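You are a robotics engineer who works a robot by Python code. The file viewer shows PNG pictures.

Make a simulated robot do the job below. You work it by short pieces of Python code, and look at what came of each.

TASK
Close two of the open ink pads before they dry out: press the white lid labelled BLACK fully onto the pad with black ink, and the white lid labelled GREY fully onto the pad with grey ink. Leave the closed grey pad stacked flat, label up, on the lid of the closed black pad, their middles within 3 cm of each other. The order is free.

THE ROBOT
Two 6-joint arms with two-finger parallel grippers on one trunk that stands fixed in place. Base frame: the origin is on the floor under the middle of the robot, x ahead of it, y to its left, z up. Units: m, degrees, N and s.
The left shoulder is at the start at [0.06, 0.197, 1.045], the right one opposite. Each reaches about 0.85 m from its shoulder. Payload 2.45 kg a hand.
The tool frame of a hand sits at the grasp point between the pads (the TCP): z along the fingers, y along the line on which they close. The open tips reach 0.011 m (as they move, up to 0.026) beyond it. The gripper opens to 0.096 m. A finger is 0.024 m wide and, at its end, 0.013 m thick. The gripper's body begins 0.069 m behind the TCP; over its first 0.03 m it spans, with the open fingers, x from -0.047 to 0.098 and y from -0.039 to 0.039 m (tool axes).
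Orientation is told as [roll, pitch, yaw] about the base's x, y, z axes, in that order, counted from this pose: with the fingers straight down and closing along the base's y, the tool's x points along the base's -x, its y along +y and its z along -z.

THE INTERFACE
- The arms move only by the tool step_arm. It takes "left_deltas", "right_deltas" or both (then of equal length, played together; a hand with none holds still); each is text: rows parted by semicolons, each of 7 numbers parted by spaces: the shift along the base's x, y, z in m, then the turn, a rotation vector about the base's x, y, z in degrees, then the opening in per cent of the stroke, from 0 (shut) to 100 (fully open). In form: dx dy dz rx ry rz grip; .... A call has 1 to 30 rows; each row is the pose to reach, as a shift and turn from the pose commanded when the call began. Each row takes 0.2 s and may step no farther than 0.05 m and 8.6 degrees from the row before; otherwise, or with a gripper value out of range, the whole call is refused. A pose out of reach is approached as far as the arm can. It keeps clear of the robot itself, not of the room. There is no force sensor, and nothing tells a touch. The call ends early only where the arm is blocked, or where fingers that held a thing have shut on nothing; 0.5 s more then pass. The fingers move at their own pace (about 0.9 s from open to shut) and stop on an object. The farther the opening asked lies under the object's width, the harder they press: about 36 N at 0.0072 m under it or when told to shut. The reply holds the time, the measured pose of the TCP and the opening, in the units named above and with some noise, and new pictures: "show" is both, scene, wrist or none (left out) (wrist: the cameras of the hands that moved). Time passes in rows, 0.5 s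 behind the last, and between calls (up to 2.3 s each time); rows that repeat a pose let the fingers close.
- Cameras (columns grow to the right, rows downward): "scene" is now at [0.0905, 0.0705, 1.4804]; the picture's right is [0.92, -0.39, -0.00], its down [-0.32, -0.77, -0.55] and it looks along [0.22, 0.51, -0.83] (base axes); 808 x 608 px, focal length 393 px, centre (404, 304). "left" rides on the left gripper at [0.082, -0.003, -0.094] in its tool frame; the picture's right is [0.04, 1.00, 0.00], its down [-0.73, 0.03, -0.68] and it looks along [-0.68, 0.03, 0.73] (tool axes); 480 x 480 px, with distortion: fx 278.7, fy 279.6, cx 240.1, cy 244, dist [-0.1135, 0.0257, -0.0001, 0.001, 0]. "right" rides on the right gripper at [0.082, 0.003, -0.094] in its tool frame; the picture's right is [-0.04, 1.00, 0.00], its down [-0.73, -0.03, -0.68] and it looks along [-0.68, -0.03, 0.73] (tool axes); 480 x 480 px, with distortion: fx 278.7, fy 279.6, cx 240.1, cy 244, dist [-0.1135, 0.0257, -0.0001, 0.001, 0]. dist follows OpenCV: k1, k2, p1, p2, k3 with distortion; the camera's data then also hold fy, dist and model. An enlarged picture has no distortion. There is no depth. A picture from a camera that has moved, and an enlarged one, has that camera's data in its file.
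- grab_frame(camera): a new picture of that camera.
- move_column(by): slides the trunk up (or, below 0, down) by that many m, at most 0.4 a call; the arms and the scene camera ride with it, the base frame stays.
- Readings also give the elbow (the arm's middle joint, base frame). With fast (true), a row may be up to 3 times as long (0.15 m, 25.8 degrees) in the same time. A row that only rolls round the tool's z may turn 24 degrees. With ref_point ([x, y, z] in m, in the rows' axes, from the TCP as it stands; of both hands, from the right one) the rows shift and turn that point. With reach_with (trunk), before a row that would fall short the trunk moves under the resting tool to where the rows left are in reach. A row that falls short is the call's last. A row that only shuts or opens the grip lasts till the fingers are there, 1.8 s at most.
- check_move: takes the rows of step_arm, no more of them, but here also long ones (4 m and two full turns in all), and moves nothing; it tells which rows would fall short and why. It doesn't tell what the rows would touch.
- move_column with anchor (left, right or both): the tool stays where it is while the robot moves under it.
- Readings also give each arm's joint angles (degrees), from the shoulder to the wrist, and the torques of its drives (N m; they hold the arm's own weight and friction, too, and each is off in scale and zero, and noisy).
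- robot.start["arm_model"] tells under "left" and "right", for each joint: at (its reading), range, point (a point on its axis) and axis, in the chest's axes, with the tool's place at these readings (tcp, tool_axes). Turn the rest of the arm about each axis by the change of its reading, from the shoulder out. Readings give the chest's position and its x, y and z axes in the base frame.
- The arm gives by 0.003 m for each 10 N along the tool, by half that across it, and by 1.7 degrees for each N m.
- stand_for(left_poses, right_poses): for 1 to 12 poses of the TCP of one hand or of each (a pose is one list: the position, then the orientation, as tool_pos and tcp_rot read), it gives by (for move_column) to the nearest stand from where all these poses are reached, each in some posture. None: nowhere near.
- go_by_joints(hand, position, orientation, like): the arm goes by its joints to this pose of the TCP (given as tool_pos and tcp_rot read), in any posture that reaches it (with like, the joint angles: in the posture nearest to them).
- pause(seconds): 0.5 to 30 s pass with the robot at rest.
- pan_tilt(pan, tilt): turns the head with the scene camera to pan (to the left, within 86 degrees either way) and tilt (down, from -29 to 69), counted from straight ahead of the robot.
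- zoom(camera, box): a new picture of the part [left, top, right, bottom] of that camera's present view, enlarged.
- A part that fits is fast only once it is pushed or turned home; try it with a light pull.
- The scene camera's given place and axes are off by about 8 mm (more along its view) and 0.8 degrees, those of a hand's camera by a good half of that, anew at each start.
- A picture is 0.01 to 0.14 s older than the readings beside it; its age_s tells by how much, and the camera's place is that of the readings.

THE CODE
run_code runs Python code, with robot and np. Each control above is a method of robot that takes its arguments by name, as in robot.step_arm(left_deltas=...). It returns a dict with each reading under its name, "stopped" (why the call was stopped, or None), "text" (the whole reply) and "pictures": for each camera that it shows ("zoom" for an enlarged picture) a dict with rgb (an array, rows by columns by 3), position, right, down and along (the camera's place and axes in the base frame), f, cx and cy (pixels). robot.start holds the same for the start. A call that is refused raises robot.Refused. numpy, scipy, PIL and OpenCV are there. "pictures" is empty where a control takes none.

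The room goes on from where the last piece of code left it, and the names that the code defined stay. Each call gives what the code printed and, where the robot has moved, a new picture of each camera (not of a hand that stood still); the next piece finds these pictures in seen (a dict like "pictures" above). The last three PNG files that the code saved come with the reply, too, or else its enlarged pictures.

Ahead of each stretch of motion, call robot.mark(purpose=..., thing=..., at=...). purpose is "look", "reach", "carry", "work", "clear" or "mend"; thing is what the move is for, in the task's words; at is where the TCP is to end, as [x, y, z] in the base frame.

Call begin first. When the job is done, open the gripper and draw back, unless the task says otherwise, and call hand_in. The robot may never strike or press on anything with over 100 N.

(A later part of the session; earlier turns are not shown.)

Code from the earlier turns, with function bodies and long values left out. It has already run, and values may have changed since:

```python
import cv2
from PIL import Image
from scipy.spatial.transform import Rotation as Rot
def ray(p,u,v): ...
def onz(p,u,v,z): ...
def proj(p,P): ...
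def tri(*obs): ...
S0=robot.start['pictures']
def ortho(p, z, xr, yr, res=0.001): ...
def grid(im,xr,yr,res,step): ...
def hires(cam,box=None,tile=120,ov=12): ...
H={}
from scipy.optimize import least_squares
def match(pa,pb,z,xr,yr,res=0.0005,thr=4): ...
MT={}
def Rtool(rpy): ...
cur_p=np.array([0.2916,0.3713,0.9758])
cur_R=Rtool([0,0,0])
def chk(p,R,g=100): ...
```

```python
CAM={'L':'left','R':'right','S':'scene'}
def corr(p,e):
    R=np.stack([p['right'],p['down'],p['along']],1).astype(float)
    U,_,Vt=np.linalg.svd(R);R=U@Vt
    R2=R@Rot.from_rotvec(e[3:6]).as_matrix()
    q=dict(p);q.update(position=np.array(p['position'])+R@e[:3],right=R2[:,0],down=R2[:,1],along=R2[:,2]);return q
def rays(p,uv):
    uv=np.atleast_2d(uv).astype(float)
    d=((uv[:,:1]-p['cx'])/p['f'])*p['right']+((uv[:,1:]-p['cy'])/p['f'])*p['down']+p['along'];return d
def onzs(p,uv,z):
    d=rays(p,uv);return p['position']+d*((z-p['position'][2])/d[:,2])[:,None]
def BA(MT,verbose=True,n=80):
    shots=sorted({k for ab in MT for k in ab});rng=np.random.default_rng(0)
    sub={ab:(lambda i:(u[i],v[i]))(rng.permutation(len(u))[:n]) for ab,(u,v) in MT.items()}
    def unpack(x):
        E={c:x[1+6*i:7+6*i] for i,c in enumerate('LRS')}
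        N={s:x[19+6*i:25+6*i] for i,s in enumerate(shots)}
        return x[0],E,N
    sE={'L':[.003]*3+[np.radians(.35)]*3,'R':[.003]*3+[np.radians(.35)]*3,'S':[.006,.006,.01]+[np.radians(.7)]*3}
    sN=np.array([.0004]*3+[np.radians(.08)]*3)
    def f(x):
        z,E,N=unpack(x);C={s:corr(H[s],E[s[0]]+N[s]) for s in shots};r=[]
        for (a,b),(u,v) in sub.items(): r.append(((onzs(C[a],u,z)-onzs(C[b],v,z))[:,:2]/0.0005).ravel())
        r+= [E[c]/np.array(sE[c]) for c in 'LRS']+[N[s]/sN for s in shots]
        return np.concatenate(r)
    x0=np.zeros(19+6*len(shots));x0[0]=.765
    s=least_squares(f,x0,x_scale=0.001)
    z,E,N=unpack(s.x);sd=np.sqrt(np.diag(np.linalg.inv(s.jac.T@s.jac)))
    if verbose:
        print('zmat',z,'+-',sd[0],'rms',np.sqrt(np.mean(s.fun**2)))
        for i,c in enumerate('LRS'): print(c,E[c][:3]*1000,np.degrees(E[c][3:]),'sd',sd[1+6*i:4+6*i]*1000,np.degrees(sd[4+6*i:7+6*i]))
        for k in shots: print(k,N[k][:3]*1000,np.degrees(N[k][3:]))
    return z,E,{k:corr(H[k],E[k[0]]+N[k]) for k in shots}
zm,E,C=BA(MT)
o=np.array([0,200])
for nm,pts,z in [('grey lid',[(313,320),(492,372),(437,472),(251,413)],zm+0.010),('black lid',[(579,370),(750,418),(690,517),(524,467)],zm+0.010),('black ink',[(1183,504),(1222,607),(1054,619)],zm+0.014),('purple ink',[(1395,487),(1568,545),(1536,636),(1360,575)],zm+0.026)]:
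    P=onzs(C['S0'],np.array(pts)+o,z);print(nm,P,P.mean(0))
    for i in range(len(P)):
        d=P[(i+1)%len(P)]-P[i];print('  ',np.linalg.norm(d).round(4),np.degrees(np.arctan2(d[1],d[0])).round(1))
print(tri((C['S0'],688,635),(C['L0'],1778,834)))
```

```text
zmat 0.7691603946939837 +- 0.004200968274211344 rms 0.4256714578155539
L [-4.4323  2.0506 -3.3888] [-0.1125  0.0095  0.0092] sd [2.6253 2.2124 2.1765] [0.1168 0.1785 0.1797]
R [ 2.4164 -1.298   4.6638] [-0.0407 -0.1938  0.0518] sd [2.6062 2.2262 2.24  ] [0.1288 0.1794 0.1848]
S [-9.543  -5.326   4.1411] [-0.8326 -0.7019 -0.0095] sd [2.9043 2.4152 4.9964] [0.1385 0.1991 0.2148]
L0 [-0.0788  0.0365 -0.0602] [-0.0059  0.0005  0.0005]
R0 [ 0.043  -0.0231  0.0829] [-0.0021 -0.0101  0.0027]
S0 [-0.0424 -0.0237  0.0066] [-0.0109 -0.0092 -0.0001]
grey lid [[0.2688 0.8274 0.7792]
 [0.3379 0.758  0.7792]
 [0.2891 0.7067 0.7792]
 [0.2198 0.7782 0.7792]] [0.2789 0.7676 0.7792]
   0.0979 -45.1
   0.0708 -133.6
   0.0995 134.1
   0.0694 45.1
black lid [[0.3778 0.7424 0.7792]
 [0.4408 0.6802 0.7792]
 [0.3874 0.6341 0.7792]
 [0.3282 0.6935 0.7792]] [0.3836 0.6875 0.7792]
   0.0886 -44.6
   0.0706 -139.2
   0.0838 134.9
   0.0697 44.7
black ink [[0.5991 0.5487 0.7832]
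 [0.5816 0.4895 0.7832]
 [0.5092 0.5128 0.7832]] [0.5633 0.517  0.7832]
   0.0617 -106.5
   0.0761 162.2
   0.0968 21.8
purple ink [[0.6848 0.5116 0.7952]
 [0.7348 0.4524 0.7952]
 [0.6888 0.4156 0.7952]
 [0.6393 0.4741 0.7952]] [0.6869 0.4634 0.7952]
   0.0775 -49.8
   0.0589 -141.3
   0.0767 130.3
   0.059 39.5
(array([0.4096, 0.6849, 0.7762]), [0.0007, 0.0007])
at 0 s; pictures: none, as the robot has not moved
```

```python
from scipy.spatial.transform import Slerp
from scipy.interpolate import CubicSpline
cmd={'p':np.array([0.2916,0.3713,0.9758]),'R':Rtool([0,0,0]),'g':100.0}
LOG=[]
def rows_of(poses):
    out=[]
    for p,R,g in poses:
        d=np.array(p)-cmd['p'];rv=(R*cmd['R'].inv()).as_rotvec(degrees=True)
        out.append(' '.join('%.5f'%v for v in [*d,*rv,g]))
    return '; '.join(out)
def play(poses,show='none'):
    r=robot.step_arm(left_deltas=rows_of(poses))
    cmd.update(p=np.array(poses[-1][0],float),R=poses[-1][1],g=poses[-1][2])
    LOG.append((dict(cmd),{k:v for k,v in r.items() if k!='pictures'}))
    print('stopped',r['stopped'],'| cmd',cmd['p'],cmd['R'].as_euler('xyz',degrees=True).round(2),'| err mm',((np.array(r['left_tool_pos'])-cmd['p'])*1000).round(1))
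    print('\n'.join(l for l in r['text'].splitlines() if not l.startswith(('right','head'))))
    return r
def path(ctrl,R=None,g=None,v=0.2,w=35,nmin=3,gspan=(0,1),rspan=(0,1)):
    # Bezier curve through control points, eased in time
    P=np.array([cmd['p']]+[np.array(c,float) for c in ctrl]);R=cmd['R'] if R is None else R;g=cmd['g'] if g is None else g
    t=np.linspace(0,1,400)[:,None,None];Q=np.repeat(P[None],400,0)
    while Q.shape[1]>1: Q=Q[:,:-1]*(1-t)+Q[:,1:]*t
    Q=Q[:,0];s=np.r_[0,np.cumsum(np.linalg.norm(np.diff(Q,axis=0),axis=1))]+np.linspace(0,1e-9,400)
    ang=np.degrees((R*cmd['R'].inv()).magnitude())
    n=int(min(30,max(nmin,np.ceil(s[-1]/v/0.2*1.5),np.ceil(ang/w/0.2*1.5/(rspan[1]-rspan[0])))))
    sl=Slerp([0,1],Rot.concatenate([cmd['R'],R]));out=[]
    for i in range(1,n+1):
        u=i/n;u=u*u*(3-2*u)
        p=np.array([np.interp(u*s[-1],s,Q[:,k]) for k in range(3)])
        sp=lambda a:float(np.clip((u-a[0])/(a[1]-a[0]),0,1))
        out.append((p,sl(sp(rspan)),cmd['g']+(g-cmd['g'])*sp(gspan)))
    return out
T=[0.3877,0.6833,0.88]
ps=path([[0.36,0.60,0.96],T],Rtool([0,0,-45]),v=0.23)
c=robot.check_move(left_deltas=rows_of(ps))['text'];print(len(ps),c)
if 'every row' in c:
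    robot.mark(purpose='reach',thing='white lid labelled BLACK',at=T)
    r=play(ps)
```

```text
12 every row is in reach
stopped None | cmd [0.3877 0.6833 0.88  ] [  0.   0. -45.] | err mm [-1.3  2.6  1.9]
time_s: 3.6
left_tool_pos: [0.3864, 0.6859, 0.8819]
left_tcp_rot: [0.1, -0.1, -44.9]
left_grip_width: 0.0959
left_joint angles: [53.3, 44.5, 0.0, 50.6, -12.6, 69.1, -95.3]
left_joint torques: [-4.46, -27.08, 0.21, -6.64, -0.1, 0.14, 0.0]
left_elbow: [0.2158, 0.4631, 1.1741]
left joints allow a turn about the tool's z of: [70.0, -260.0]
trunk travel left (down, up): [-0.52, 0.07]
chest position: [0.0019, -0.0008, 1.0442]
chest axes: [[1.0, 0.0, -0.0006], [0.0, 1.0, -0.0001], [0.0006, 0.0001, 1.0]]
at 4 s; pictures: scene, left
```

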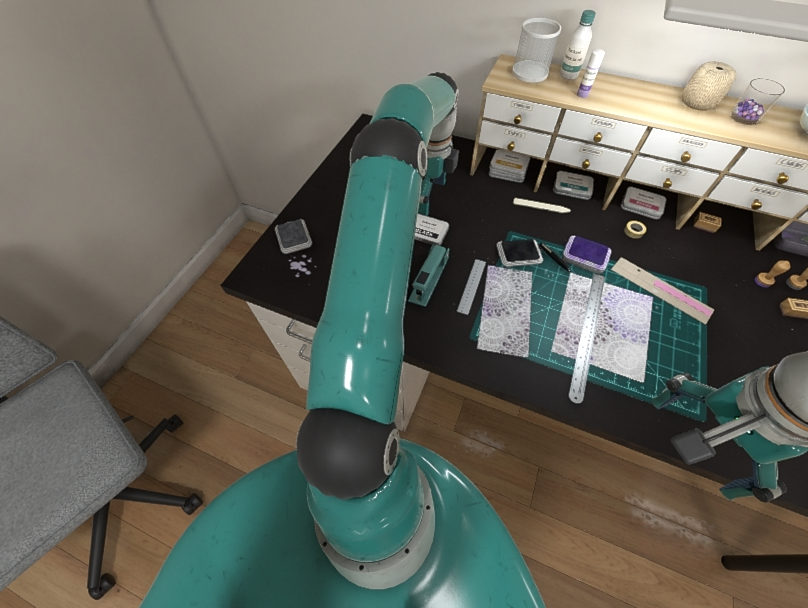

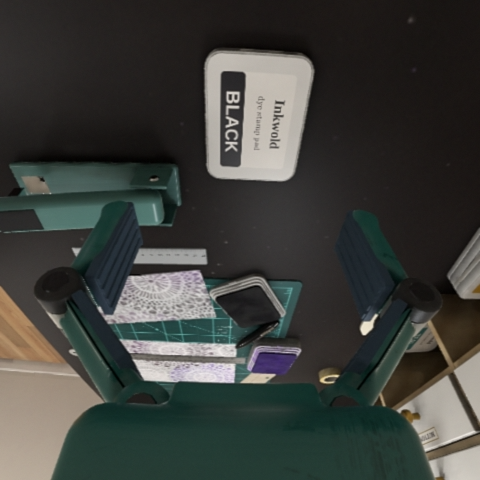

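```python
H['L1']=hires('left',[0,0,480,400]);H['L1']['read']=r
H['S1']=hires('scene',[230,180,700,420],tile=102)
for a,b in [('L1','L0'),('L1','S0'),('L1','R0'),('S1','S0')]:
    MT[a,b]=match(H[a],H[b],0.765,(0.3,0.95),(0.0,0.65),thr=2);print(a,b,len(MT[a,b][0]))
zm,E,C=BA(MT)
Image.fromarray(H['L1']['rgb']).save('L1.png')
zg=robot.zoom(camera='scene',box=[240,200,360,290])['pictures']['zoom']
Image.fromarray(zg['rgb']).save('zg.png')
```

```text
L1 L0 1892
L1 S0 1200
L1 R0 407
S1 S0 4624
zmat 0.7590571057607831 +- 0.002375166453705576 rms 0.5324455817871305
L [ 1.193   1.4271 -3.8231] [-0.2156  0.1051 -0.0144] sd [1.5385 2.0126 1.9651] [0.0619 0.1271 0.1309]
R [-0.2391  0.8268  7.9537] [-0.1001 -0.096   0.0363] sd [1.719  1.8975 1.9186] [0.0911 0.1415 0.142 ]
S [-12.0685  -6.7466  -7.5754] [-0.7421 -0.7826 -0.0951] sd [2.4497 2.0668 2.9736] [0.089  0.1267 0.152 ]
L0 [ 0.0435 -0.3863  0.263 ] [ 0.1074  0.026  -0.0147]
L1 [-0.0223  0.4117 -0.331 ] [-0.1186 -0.0205  0.0139]
R0 [-0.0043  0.0147  0.1414] [-0.0052 -0.005   0.0019]
S0 [-0.0534  0.0041  0.0416] [-0.003  -0.0006  0.0007]
S1 [-0.0002 -0.0341 -0.0537] [-0.0067 -0.0097 -0.002 ]
at 4 s; pictures: L1.png, zg.png
```

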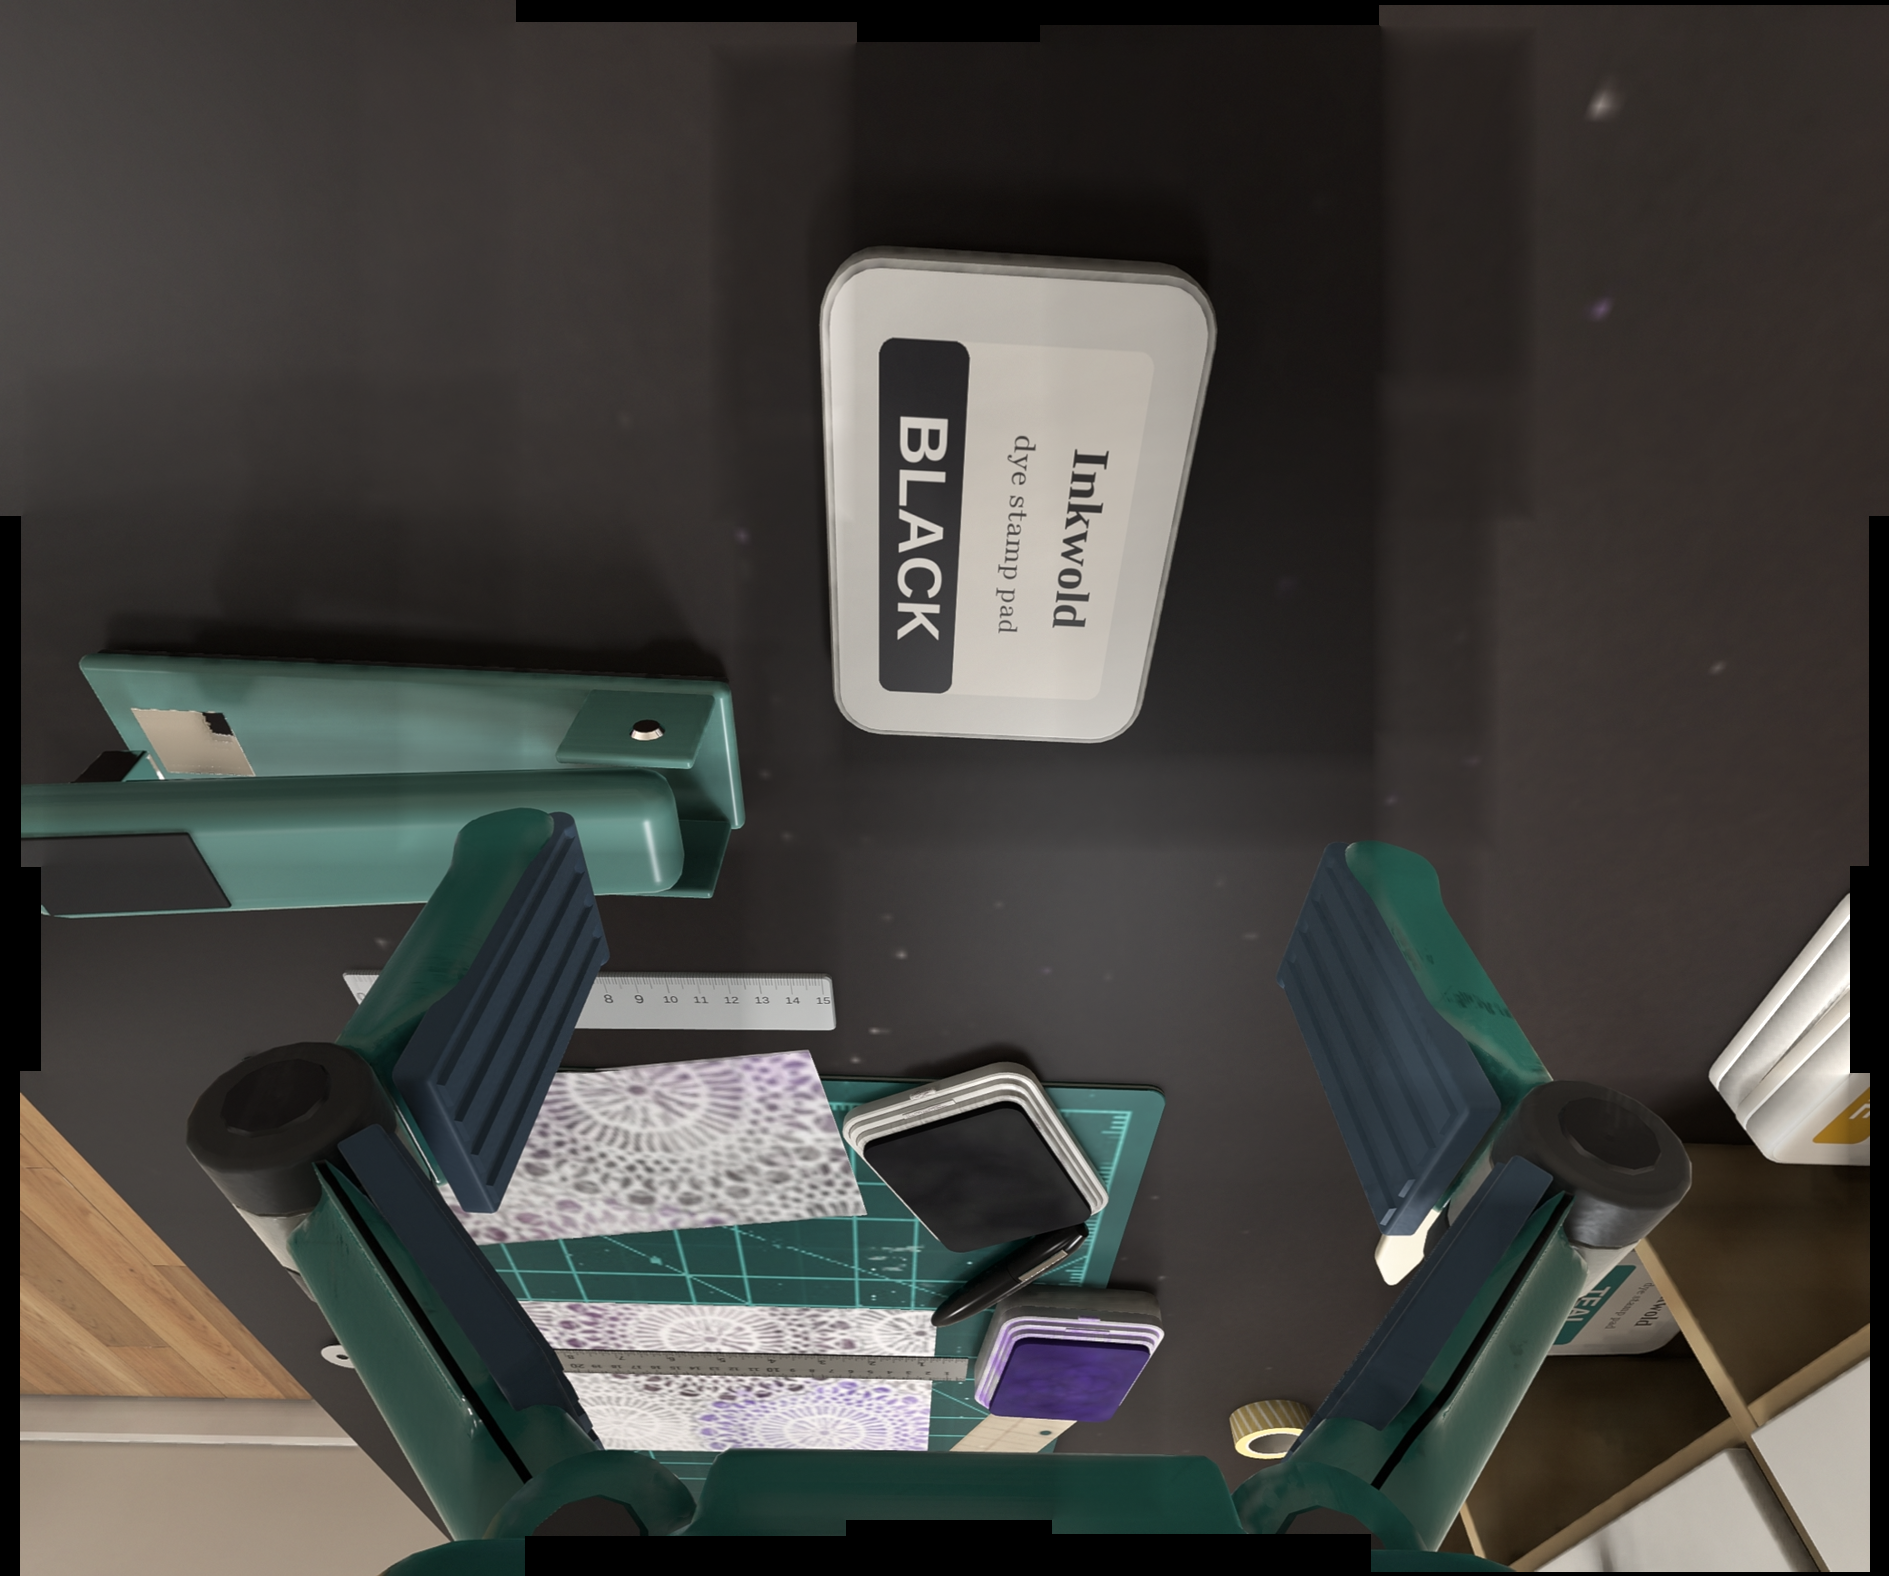

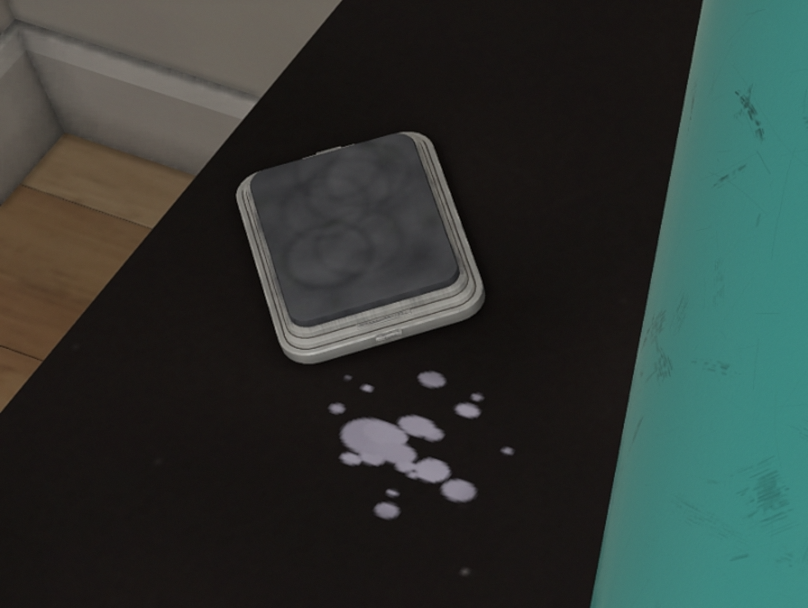

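```python
R0m=np.diag([-1.,1,-1])
def toolpose(rd): return np.array(rd['left_tool_pos']),Rtool(rd['left_tcp_rot']).as_matrix()@R0m
H['L0']['read']=robot.start
def camR(p): return np.stack([p['right'],p['down'],p['along']],1)
for k in ['L0','L1']:
    t,R=toolpose(H[k]['read']);print(k,R.T@(H[k]['position']-t),'\n',(R.T@camR(H[k])).T)
print({k:v for k,v in r.items() if k not in('pictures','text')})
# label height
for a,b in [('L1','S0'),('L1','L0')]:
    ua,ub=match(C[a],C[b],0.772,(0.33,0.45),(0.62,0.75),res=0.0002,thr=2)
    X=[tri((C[a],*p),(C[b],*q)) for p,q in zip(ua,ub)];P=np.array([x[0] for x in X]);print('lid',a,b,len(P),P.mean(0),P.std(0),np.mean([x[1][0] for x in X]))
print('ruler corner',tri((C['L1'],343,974),(C['L0'],1181,652),(C['S0'],797,1072)))
def orthoR(p,z,c,yaw,hx,hy,res):
    q=dict(p);Rz=Rot.from_euler('z',-yaw,degrees=True).as_matrix()
    q.update(position=Rz@(np.array(p['position'])-[c[0],c[1],0]),right=Rz@p['right'],down=Rz@p['down'],along=Rz@p['along'])
    return ortho(q,z,(-hx,hx),(-hy,hy),res)
ims=[grid(orthoR(C[k],0.772,(0.3877,0.6833),-45,0.07,0.055,0.0002),(-.07,.07),(-.055,.055),0.0002,0.01) for k in ['L1','S0','L0']]
Image.fromarray(np.hstack(ims)).save('a.png')
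a=robot.zoom(camera='left',box=[205,260,290,345])['pictures']['zoom'];b=robot.zoom(camera='left',box=[235,315,315,395])['pictures']['zoom']
Image.fromarray(cv2.resize(np.hstack([a['rgb'],b['rgb']]),None,fx=2,fy=2,interpolation=cv2.INTER_CUBIC)).save('b.png')
zc=robot.zoom(camera='scene',box=[545,150,680,251])['pictures']['zoom']
Image.fromarray(cv2.resize(zc['rgb'],None,fx=2,fy=2,interpolation=cv2.INTER_CUBIC)).save('c.png')
```

```text
L0 [ 0.0817 -0.0025 -0.0944] 
 [[ 0.0414  0.9991 -0.0001]
 [-0.7318  0.0303 -0.6809]
 [-0.6803  0.0282  0.7324]]
L1 [ 0.0795 -0.0015 -0.0918] 
 [[ 0.0398  0.9992  0.0024]
 [-0.7344  0.0309 -0.678 ]
 [-0.6774  0.0253  0.7351]]
{'stopped': None, 'time_s': 3.6, 'left_tool_pos': [0.3864, 0.6859, 0.8819], 'left_tcp_rot': [0.1, -0.1, -44.9], 'left_grip_width': 0.0959, 'left_joint angles': [53.3, 44.5, 0.0, 50.6, -12.6, 69.1, -95.3], 'left_joint torques': [-4.46, -27.08, 0.21, -6.64, -0.1, 0.14, 0.0], 'left_elbow': [0.2158, 0.4631, 1.1741], 'right_tool_pos': [0.4355, 0.0547, 1.0139], 'right_tcp_rot': [0.0, 0.2, 0.0], 'right_grip_width': 0.096, 'right_joint angles': [-38.8, 38.2, 0.0, 89.6, -17.0, 66.1, 47.6], 'right_joint torques': [-6.1, -14.34, 0.95, -5.13, 0.06, 0.08, -0.05], 'right_elbow': [0.2431, -0.1402, 1.3232], "left joints allow a turn about the tool's z of": [70.0, -260.0], 'trunk travel left (down, up)': [-0.52, 0.07], 'chest position': [0.0019, -0.0008, 1.0442], 'chest axes': [[1.0, 0.0, -0.0006], [0.0, 1.0, -0.0001], [0.0006, 0.0001, 1.0]], 'head pan, tilt': [67.1, 56.3]}
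lid L1 S0 74 [0.39   0.6985 0.7677] [0.0114 0.0161 0.0001] 0.00021756756756756751
lid L1 L0 78 [0.3926 0.6958 0.7675] [0.0111 0.0142 0.0001] 0.0001987179487179487
ruler corner (array([0.354 , 0.4565, 0.7565]), [0.0007, 0.0006, 0.0007])
at 4 s; pictures: a.png, b.png, c.png
```

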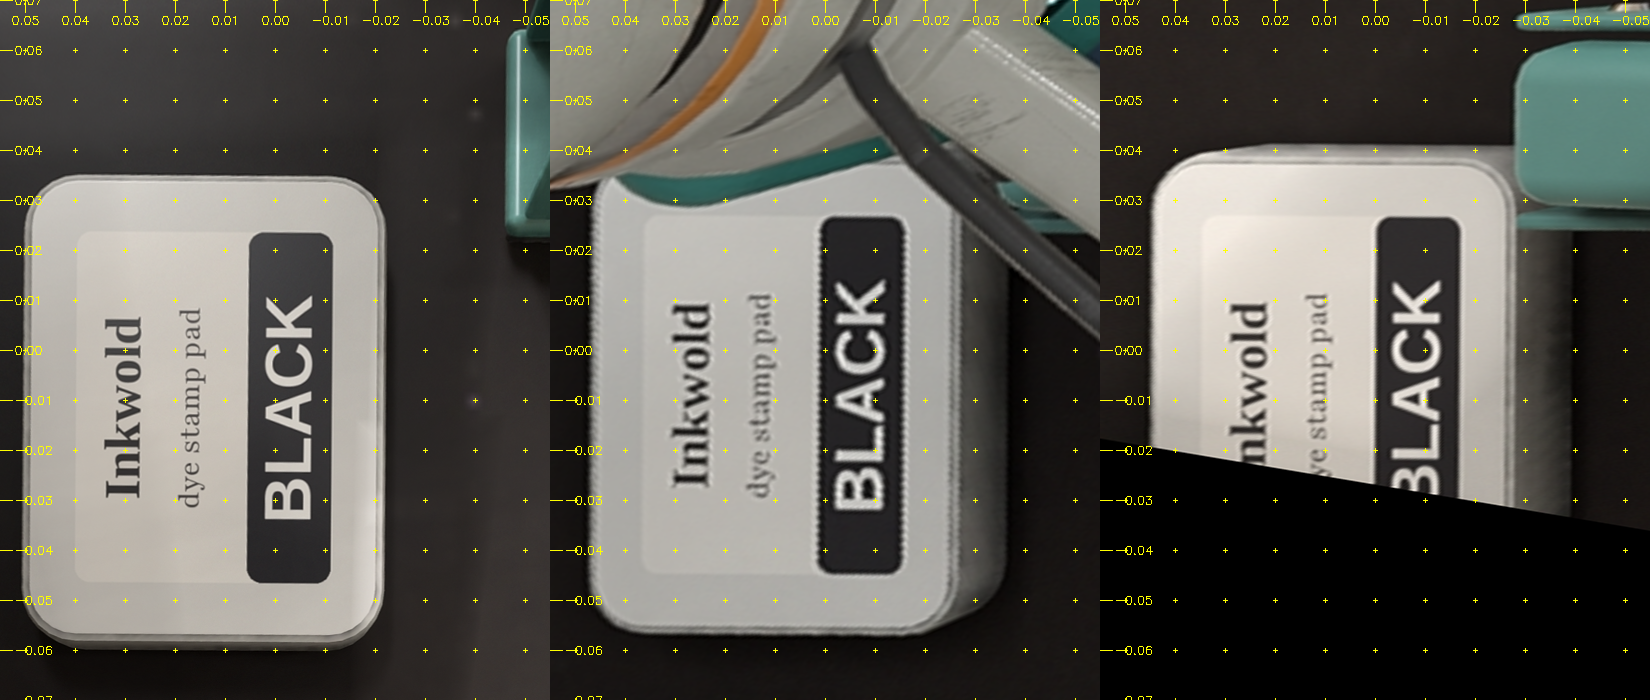

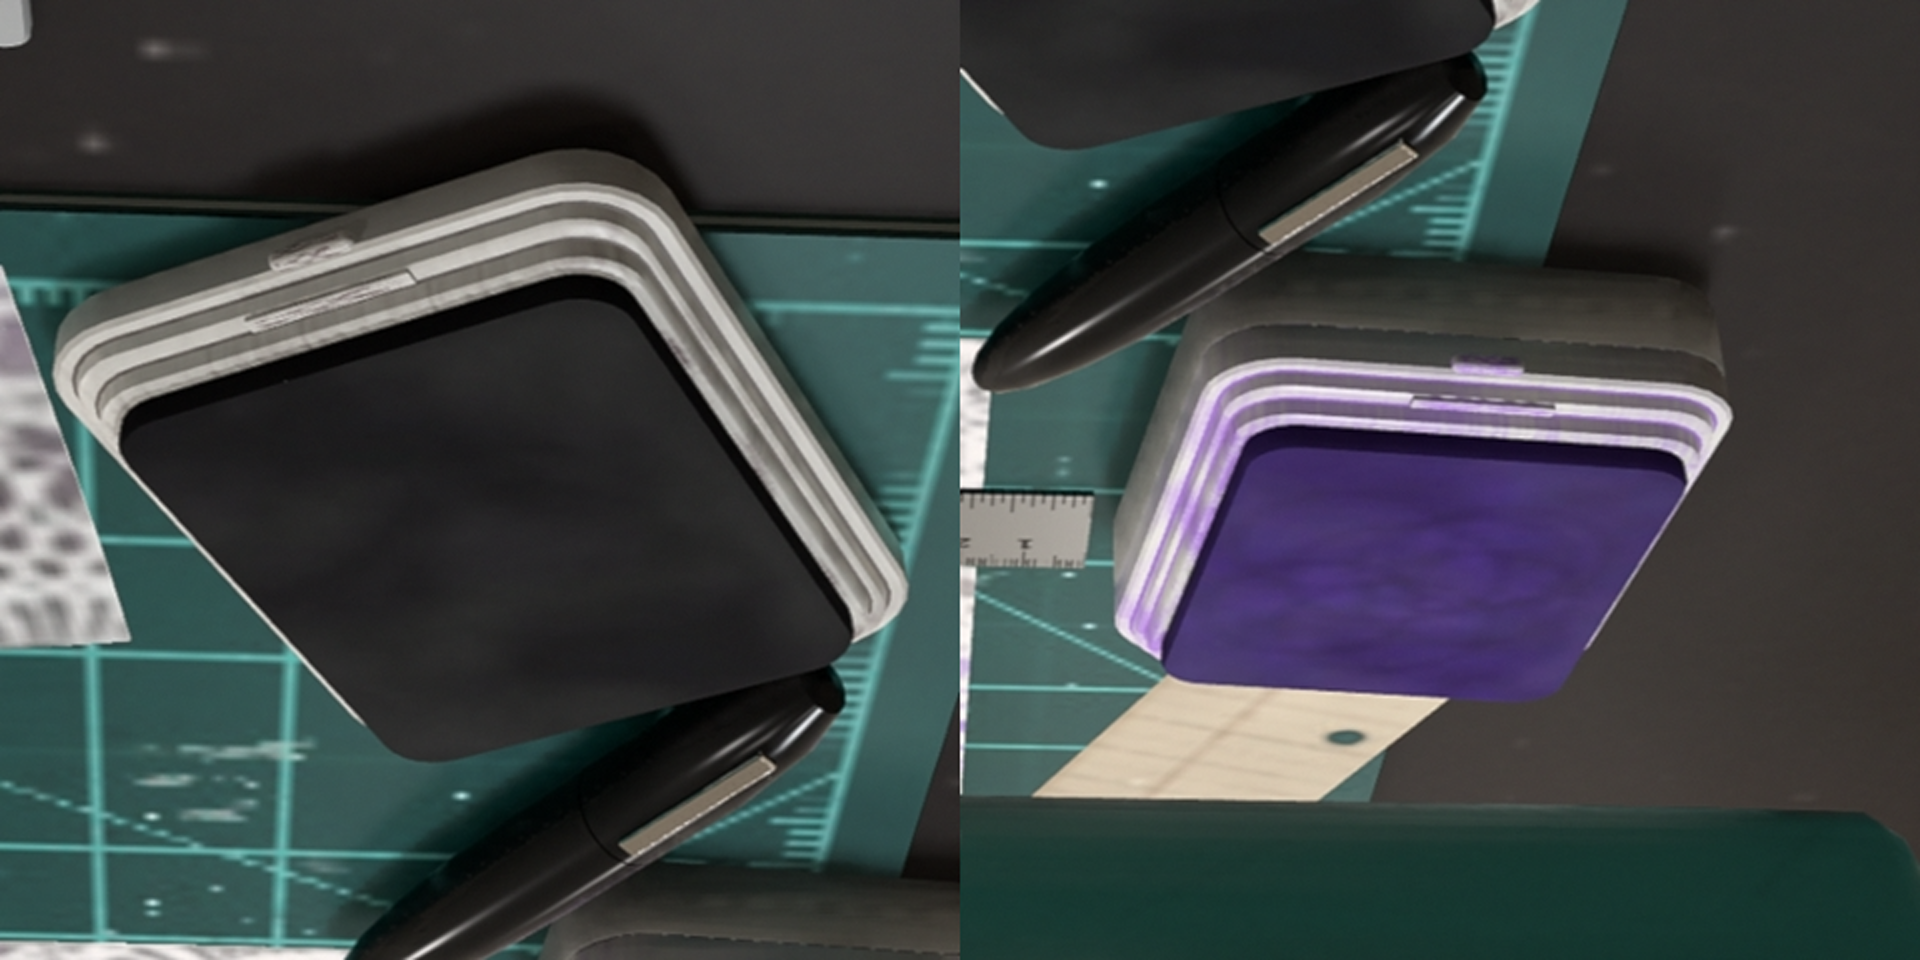

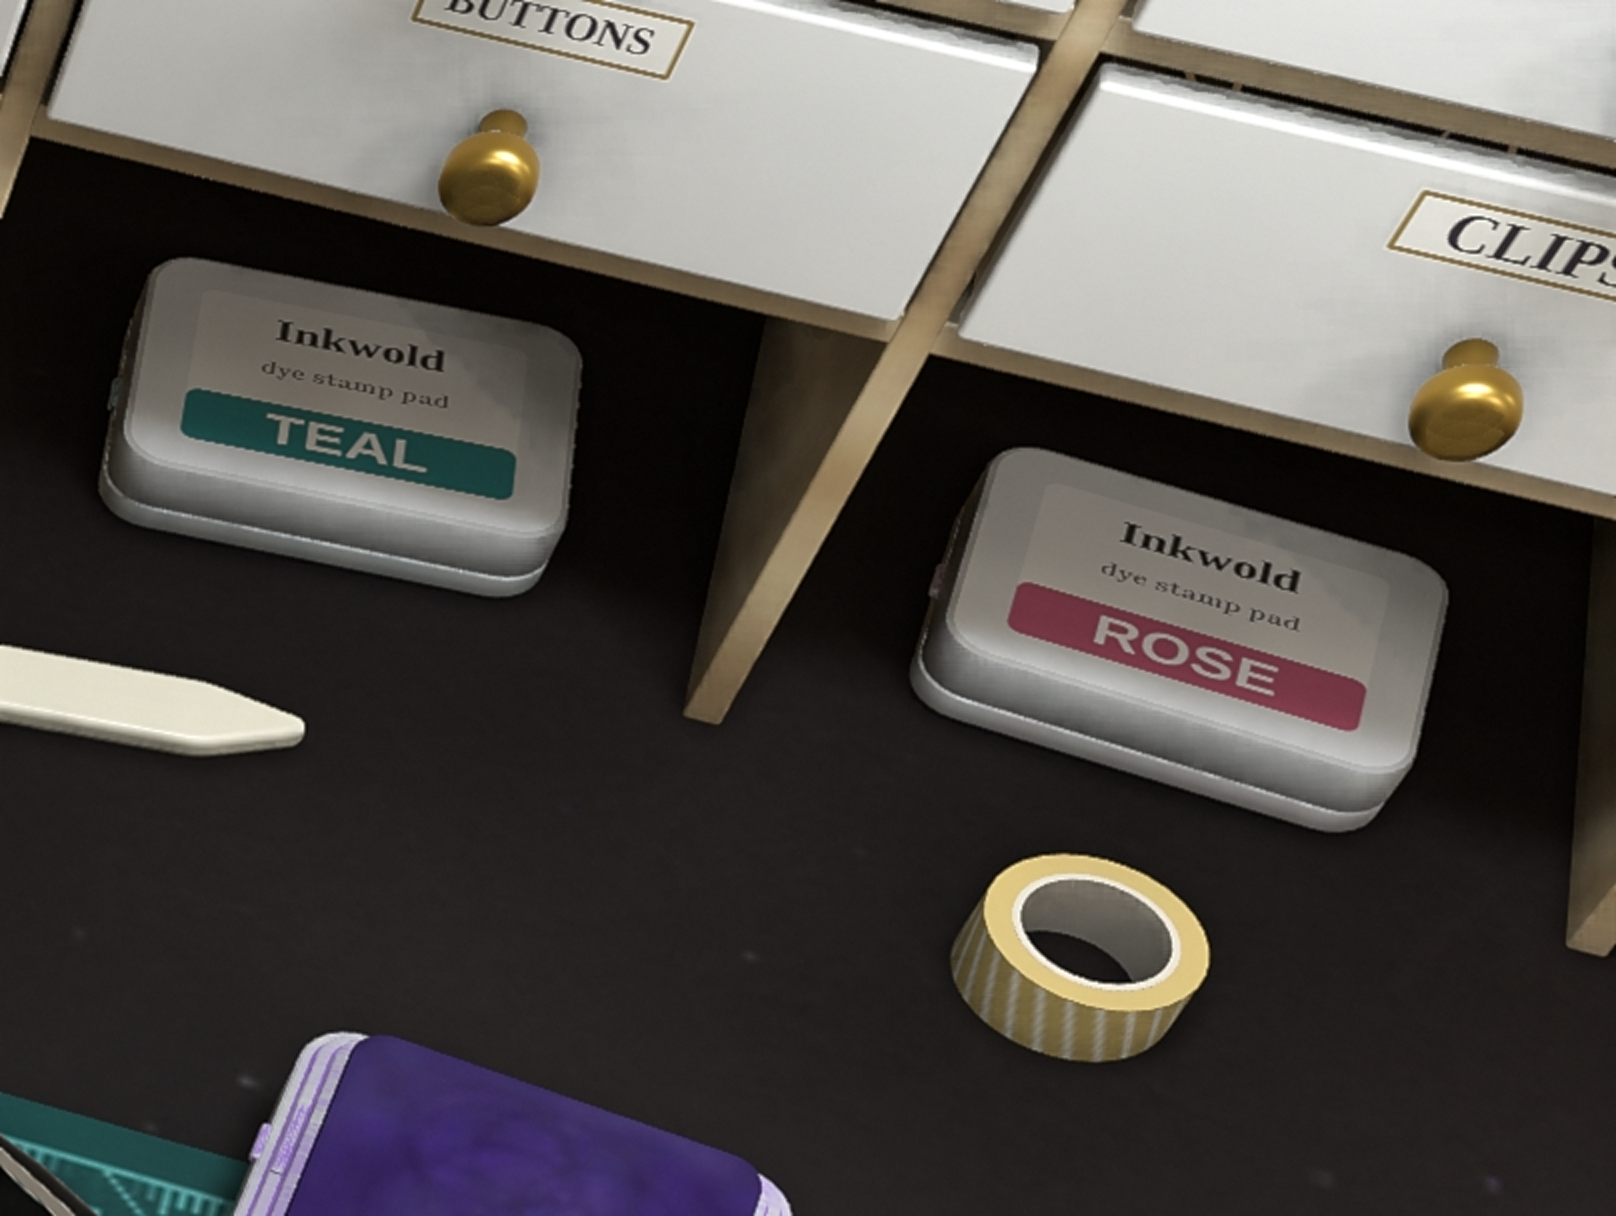

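```python
def crop(p,box,s=3,step=20):
    l,t,r_,b=box
    M=np.array([[s,0,-l*s],[0,s,-t*s]],float)
    im=cv2.warpAffine(p['rgb'],M,(int((r_-l)*s),int((b-t)*s)),flags=cv2.INTER_CUBIC)
    im=(255*(im/255.)**0.7).astype(np.uint8)
    for u in range(int(np.ceil(l/step)*step),r_,step):
        cv2.putText(im,str(u),(int((u-l)*s)-14,12),0,0.38,(255,255,0),1)
        for v in range(int(np.ceil(t/step)*step),b,step): cv2.drawMarker(im,(int((u-l)*s),int((v-t)*s)),(255,255,0),cv2.MARKER_CROSS,4,1)
    for v in range(int(np.ceil(t/step)*step),b,step): cv2.putText(im,str(v),(0,int((v-t)*s)+4),0,0.38,(255,255,0),1)
    return im
Image.fromarray(np.hstack([crop(H['L1'],[370,790,650,1260]),crop(H['L1'],[1250,790,1530,1260])])).save('a.png')
mt=np.array([0.082,-0.003,-0.094])
al=np.array([-0.680,0.027,0.7327]);al/=np.linalg.norm(al);ri=np.array([0.0397,0.9992,0]);ri-=al*(ri@al);ri/=np.linalg.norm(ri);mR=np.stack([ri,np.cross(al,ri),al],1)
def tool_of(p):
    R=camR(p);U,_,Vt=np.linalg.svd(R);R=U@Vt@mR.T;return np.array(p['position'])-R@mt,R
def show_tool(p):
    t,R=tool_of(p);return t,Rot.from_matrix(R@R0m).as_euler('xyz',degrees=True).round(2)
def incam(p,e=None):
    q=dict(p);q.update(position=mt,right=mR[:,0],down=mR[:,1],along=mR[:,2]);return q if e is None else corr(q,e)
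print(show_tool(H['L0']),show_tool(H['L1']))
for e in (None,E['L']):
    q=incam(H['L1'],e);print('cam',q['position'])
    for uv,y in [((573,817),-.048),((609,955),-.048),((408,1075),-.048),((493,1210),-.048),((1330,846),.048),((1277,977),.048),((1468,1105),.048),((1383,1232),.048)]:
        d=rays(q,uv)[0];print(uv,(q['position']+d*(y-q['position'][1])/d[1])*1000)
```

```text
(array([0.292 , 0.3719, 0.9762]), array([ 0.01,  0.07, -0.  ])) (array([0.3888, 0.6853, 0.8795]), array([ -0.04,   0.1 , -44.89]))
cam [ 0.082 -0.003 -0.094]
(573, 817) [ 10.3607 -48.       7.8849]
(609, 955) [-13.0227 -48.       7.4005]
(408, 1075) [ 15.2065 -48.     -38.904 ]
(493, 1210) [ -8.999  -48.     -37.1022]
(1330, 846) [11.7739 48.      4.965 ]
(1277, 977) [-12.1013  48.       5.8611]
(1468, 1105) [ 13.2712  48.     -37.6626]
(1383, 1232) [ -9.1948  48.     -37.3013]
cam [ 0.0836 -0.0019 -0.0978]
(573, 817) [  9.3184 -48.       7.0117]
(609, 955) [-14.8496 -48.       6.4994]
(408, 1075) [ 14.5973 -48.     -41.2748]
(493, 1210) [-10.3937 -48.     -39.4652]
(1330, 846) [14.9568 48.     -1.7578]
(1277, 977) [-8.2236 48.     -1.0385]
(1468, 1105) [ 16.4916  48.     -43.1843]
(1383, 1232) [ -5.3468  48.     -42.9484]
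at 4 s; pictures: a.png
```

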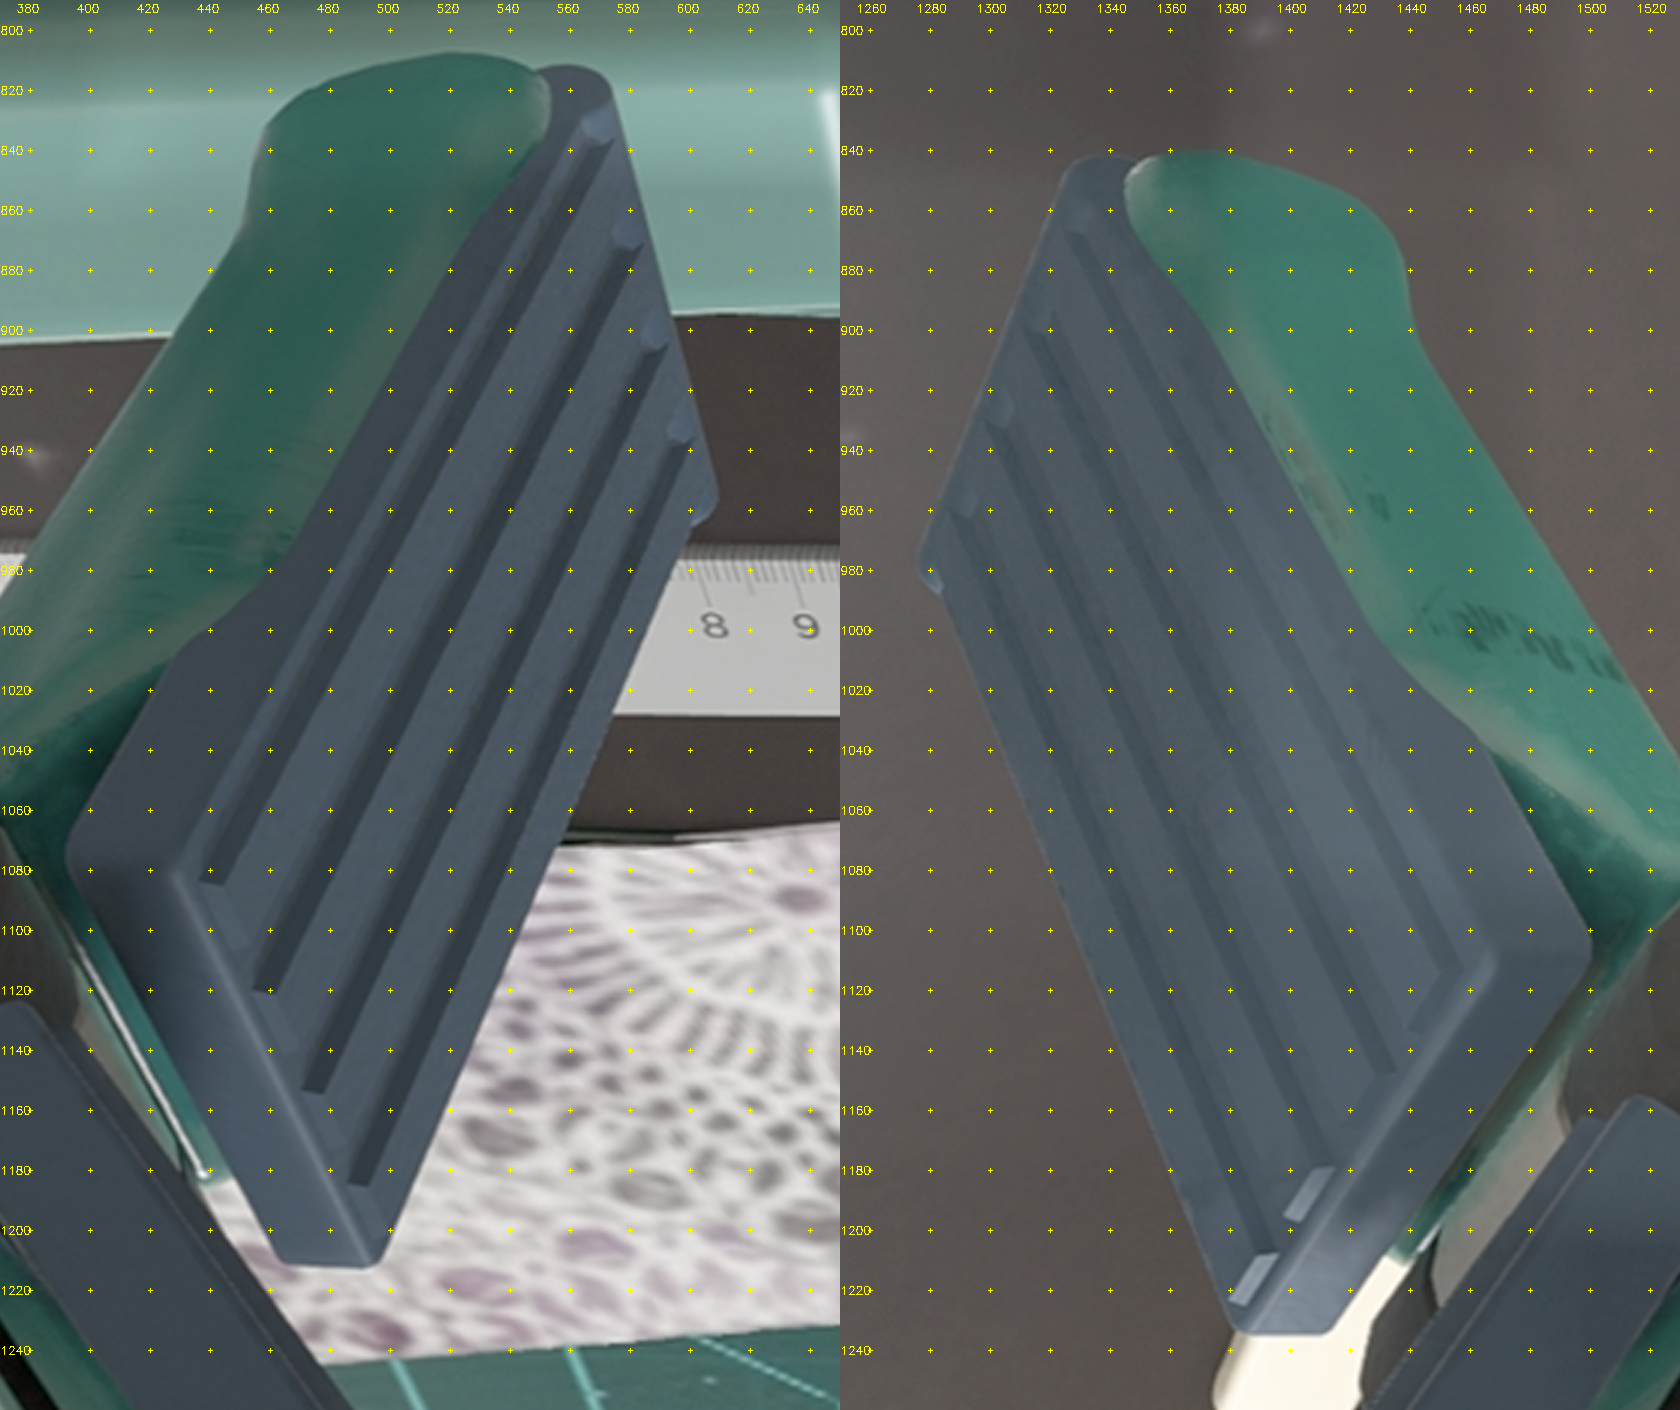

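```python
FING=np.array([(574,818),(609,957),(427,1081),(495,1211),(1325,849),(1276,979),(1469,1111),(1381,1232)],float)
def pj(p,P):
    P=np.atleast_2d(P)-p['position'];z=P@p['along']
    return np.stack([p['f']*(P@p['right'])/z+p['cx'],p['f']*(P@p['down'])/z+p['cy']],1)
PL={}  # extra planes: name -> (z0, {(a,b):(u,v)})
PL['lidB']=(0.768,{(a,b):match(C[a],C[b],0.7676,(0.33,0.45),(0.62,0.75),res=0.0002,thr=2) for a,b in [('L1','S0'),('L1','L0')]})
def BA(verbose=True,n=60):
    planes={'mat':(0.76,MT),**PL};names=list(planes)
    shots=sorted({k for _,M in planes.values() for ab in M for k in ab});rng=np.random.default_rng(0)
    sub={(nm,ab):(lambda i:(u[i],v[i]))(rng.permutation(len(u))[:n if nm=='mat' else 25]) for nm,(_,M) in planes.items() for ab,(u,v) in M.items()}
    o1=len(names);o2=o1+18;o3=o2+6*len(shots)
    def unpack(x):
        return dict(zip(names,x[:o1])),{c:x[o1+6*i:o1+6+6*i] for i,c in enumerate('LRS')},{s:x[o2+6*i:o2+6+6*i] for i,s in enumerate(shots)},x[o3:]
    sE={'L':[.003]*3+[np.radians(.35)]*3,'R':[.005]*3+[np.radians(.35)]*3,'S':[.008,.008,.012]+[np.radians(.7)]*3}
    sN=np.array([.0005]*3+[np.radians(.08)]*3)
    F0=np.array([.0485,.0115,.0115,.0102,-.035]);sF=np.array([.0005,.0007,.001,.0007,.01])
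    def f(x):
        Z,E,N,F=unpack(x);C={s:corr(H[s],E[s[0]]+N[s]) for s in shots};r=[]
        for (nm,(a,b)),(u,v) in sub.items(): r.append(((onzs(C[a],u,Z[nm])-onzs(C[b],v,Z[nm]))[:,:2]/0.0005).ravel())
        y,w1,w2,z1,z2=F
        P=np.array([[sx*w,sy*y,z] for sy in(-1,1) for w,z in((w1,z1),(w2,z2)) for sx in(1,-1)])
        r+=[((pj(incam(H['L1'],E['L']),P)-FING)/2.5).ravel(),(F-F0)/sF]
        r+= [E[c]/np.array(sE[c]) for c in 'LRS']+[N[s]/sN for s in shots]
        return np.concatenate(r)
    x0=np.r_[[planes[k][0] for k in names],np.zeros(o3-o1),F0]
    s=least_squares(f,x0,x_scale=0.001)
    Z,E,N,F=unpack(s.x);sd=np.sqrt(np.diag(np.linalg.inv(s.jac.T@s.jac)))
    if verbose:
        print({k:round(v,4) for k,v in Z.items()},'+-',sd[:o1],'rms',np.sqrt(np.mean(s.fun**2)),'F',F*1000,'cam in tool',incam(H['L1'],E['L'])['position'])
        for i,c in enumerate('LRS'): print(c,(E[c][:3]*1000).round(1),np.degrees(E[c][3:]).round(2),'sd',(sd[o1+6*i:o1+3+6*i]*1000).round(1),np.degrees(sd[o1+3+6*i:o1+6+6*i]).round(2))
        for k in shots: print(k,(N[k][:3]*1000).round(2),np.degrees(N[k][3:]).round(2))
    return Z,E,{k:corr(H[k],E[k[0]]+(N[k] if k in N else 0)) for k in H}
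Z,E,C=BA()
zl=Z['lidB'];zm=Z['mat']
ims=[grid(orthoR(C[k],zl,(0.3877,0.6833),-45,0.07,0.055,0.0002),(-.07,.07),(-.055,.055),0.0002,0.01) for k in ['L1','S0','L0']]
Image.fromarray(np.hstack(ims)).save('a.png')
ims=[grid(orthoR(C[k],zm+0.016,(0.565,0.54),-17.5,0.07,0.055,0.0002),(-.07,.07),(-.055,.055),0.0002,0.01) for k in ['L1','S1','L0']]
Image.fromarray((255*(np.hstack(ims)/255)**0.7).astype(np.uint8)).save('b.png')
zgc=corr(zg,E['S']);P=onzs(zgc,[(247,173),(410,130),(461,277),(292,327)],zm+.013);print(P,P.mean(0),[np.degrees(np.arctan2(*(P[(i+1)%4]-P[i])[1::-1])) for i in range(4)])
q=incam(H['L1'],E['L'])
for uv in [(277,1095),(1609,1131),(598,1535),(1325,1550)]:
    d=rays(q,uv)[0];print(uv,[(q['position']+d*(x-q['position'][0])/d[0])*1000 for x in (0.016,0.019)])
```

```text
{'mat': np.float64(0.7521), 'lidB': np.float64(0.7604)} +- [0.0011 0.0011] rms 0.5647175443978245 F [ 48.9105  11.6063  11.3764   9.8117 -32.9961] cam in tool [ 0.0832 -0.004  -0.0909]
L [-0.9 -3.   1.4] [-0.2   0.28 -0.2 ] sd [0.2 0.5 1.2] [0.06 0.09 0.08]
R [-1.6 -2.3 13.5] [-0.14 -0.04 -0.13] sd [1.2 1.2 1.4] [0.09 0.11 0.11]
S [-11.4  -1.9  -2.5] [-0.78 -0.76 -0.3 ] sd [1.5 1.3 2.2] [0.09 0.1  0.1 ]
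L0 [-0.01 -0.51  0.49] [ 0.03 -0.01  0.  ]
L1 [ 0.01  0.55 -0.6 ] [-0.14  0.03  0.03]
R0 [-0.02 -0.02  0.13] [-0.01 -0.   -0.01]
S0 [-0.02  0.04 -0.01] [-0. -0. -0.]
S1 [-0.02 -0.04  0.  ] [-0.01 -0.01 -0.  ]
[[0.0444 0.8474 0.7651]
 [0.106  0.8456 0.7651]
 [0.1049 0.7663 0.7651]
 [0.0431 0.7665 0.7651]] [0.0746 0.8064 0.7651] [np.float64(-1.6871076084060155), np.float64(-90.80199657737927), np.float64(179.82361249991013), np.float64(89.03903492320643)]
(277, 1095) [array([ 16.    , -58.479 , -38.5941]), array([ 19.    , -56.0463, -40.9288])]
(1609, 1131) [array([ 16.    ,  58.2735, -38.5408]), array([ 19.    ,  55.4945, -40.8778])]
(598, 1535) [array([ 16.    , -22.5518, -71.8105]), array([ 19.    , -21.7229, -72.6624])]
(1325, 1550) [array([ 16.    ,  22.743 , -72.1123]), array([ 19.    ,  21.5501, -72.9508])]
at 4 s; pictures: a.png, b.png
```

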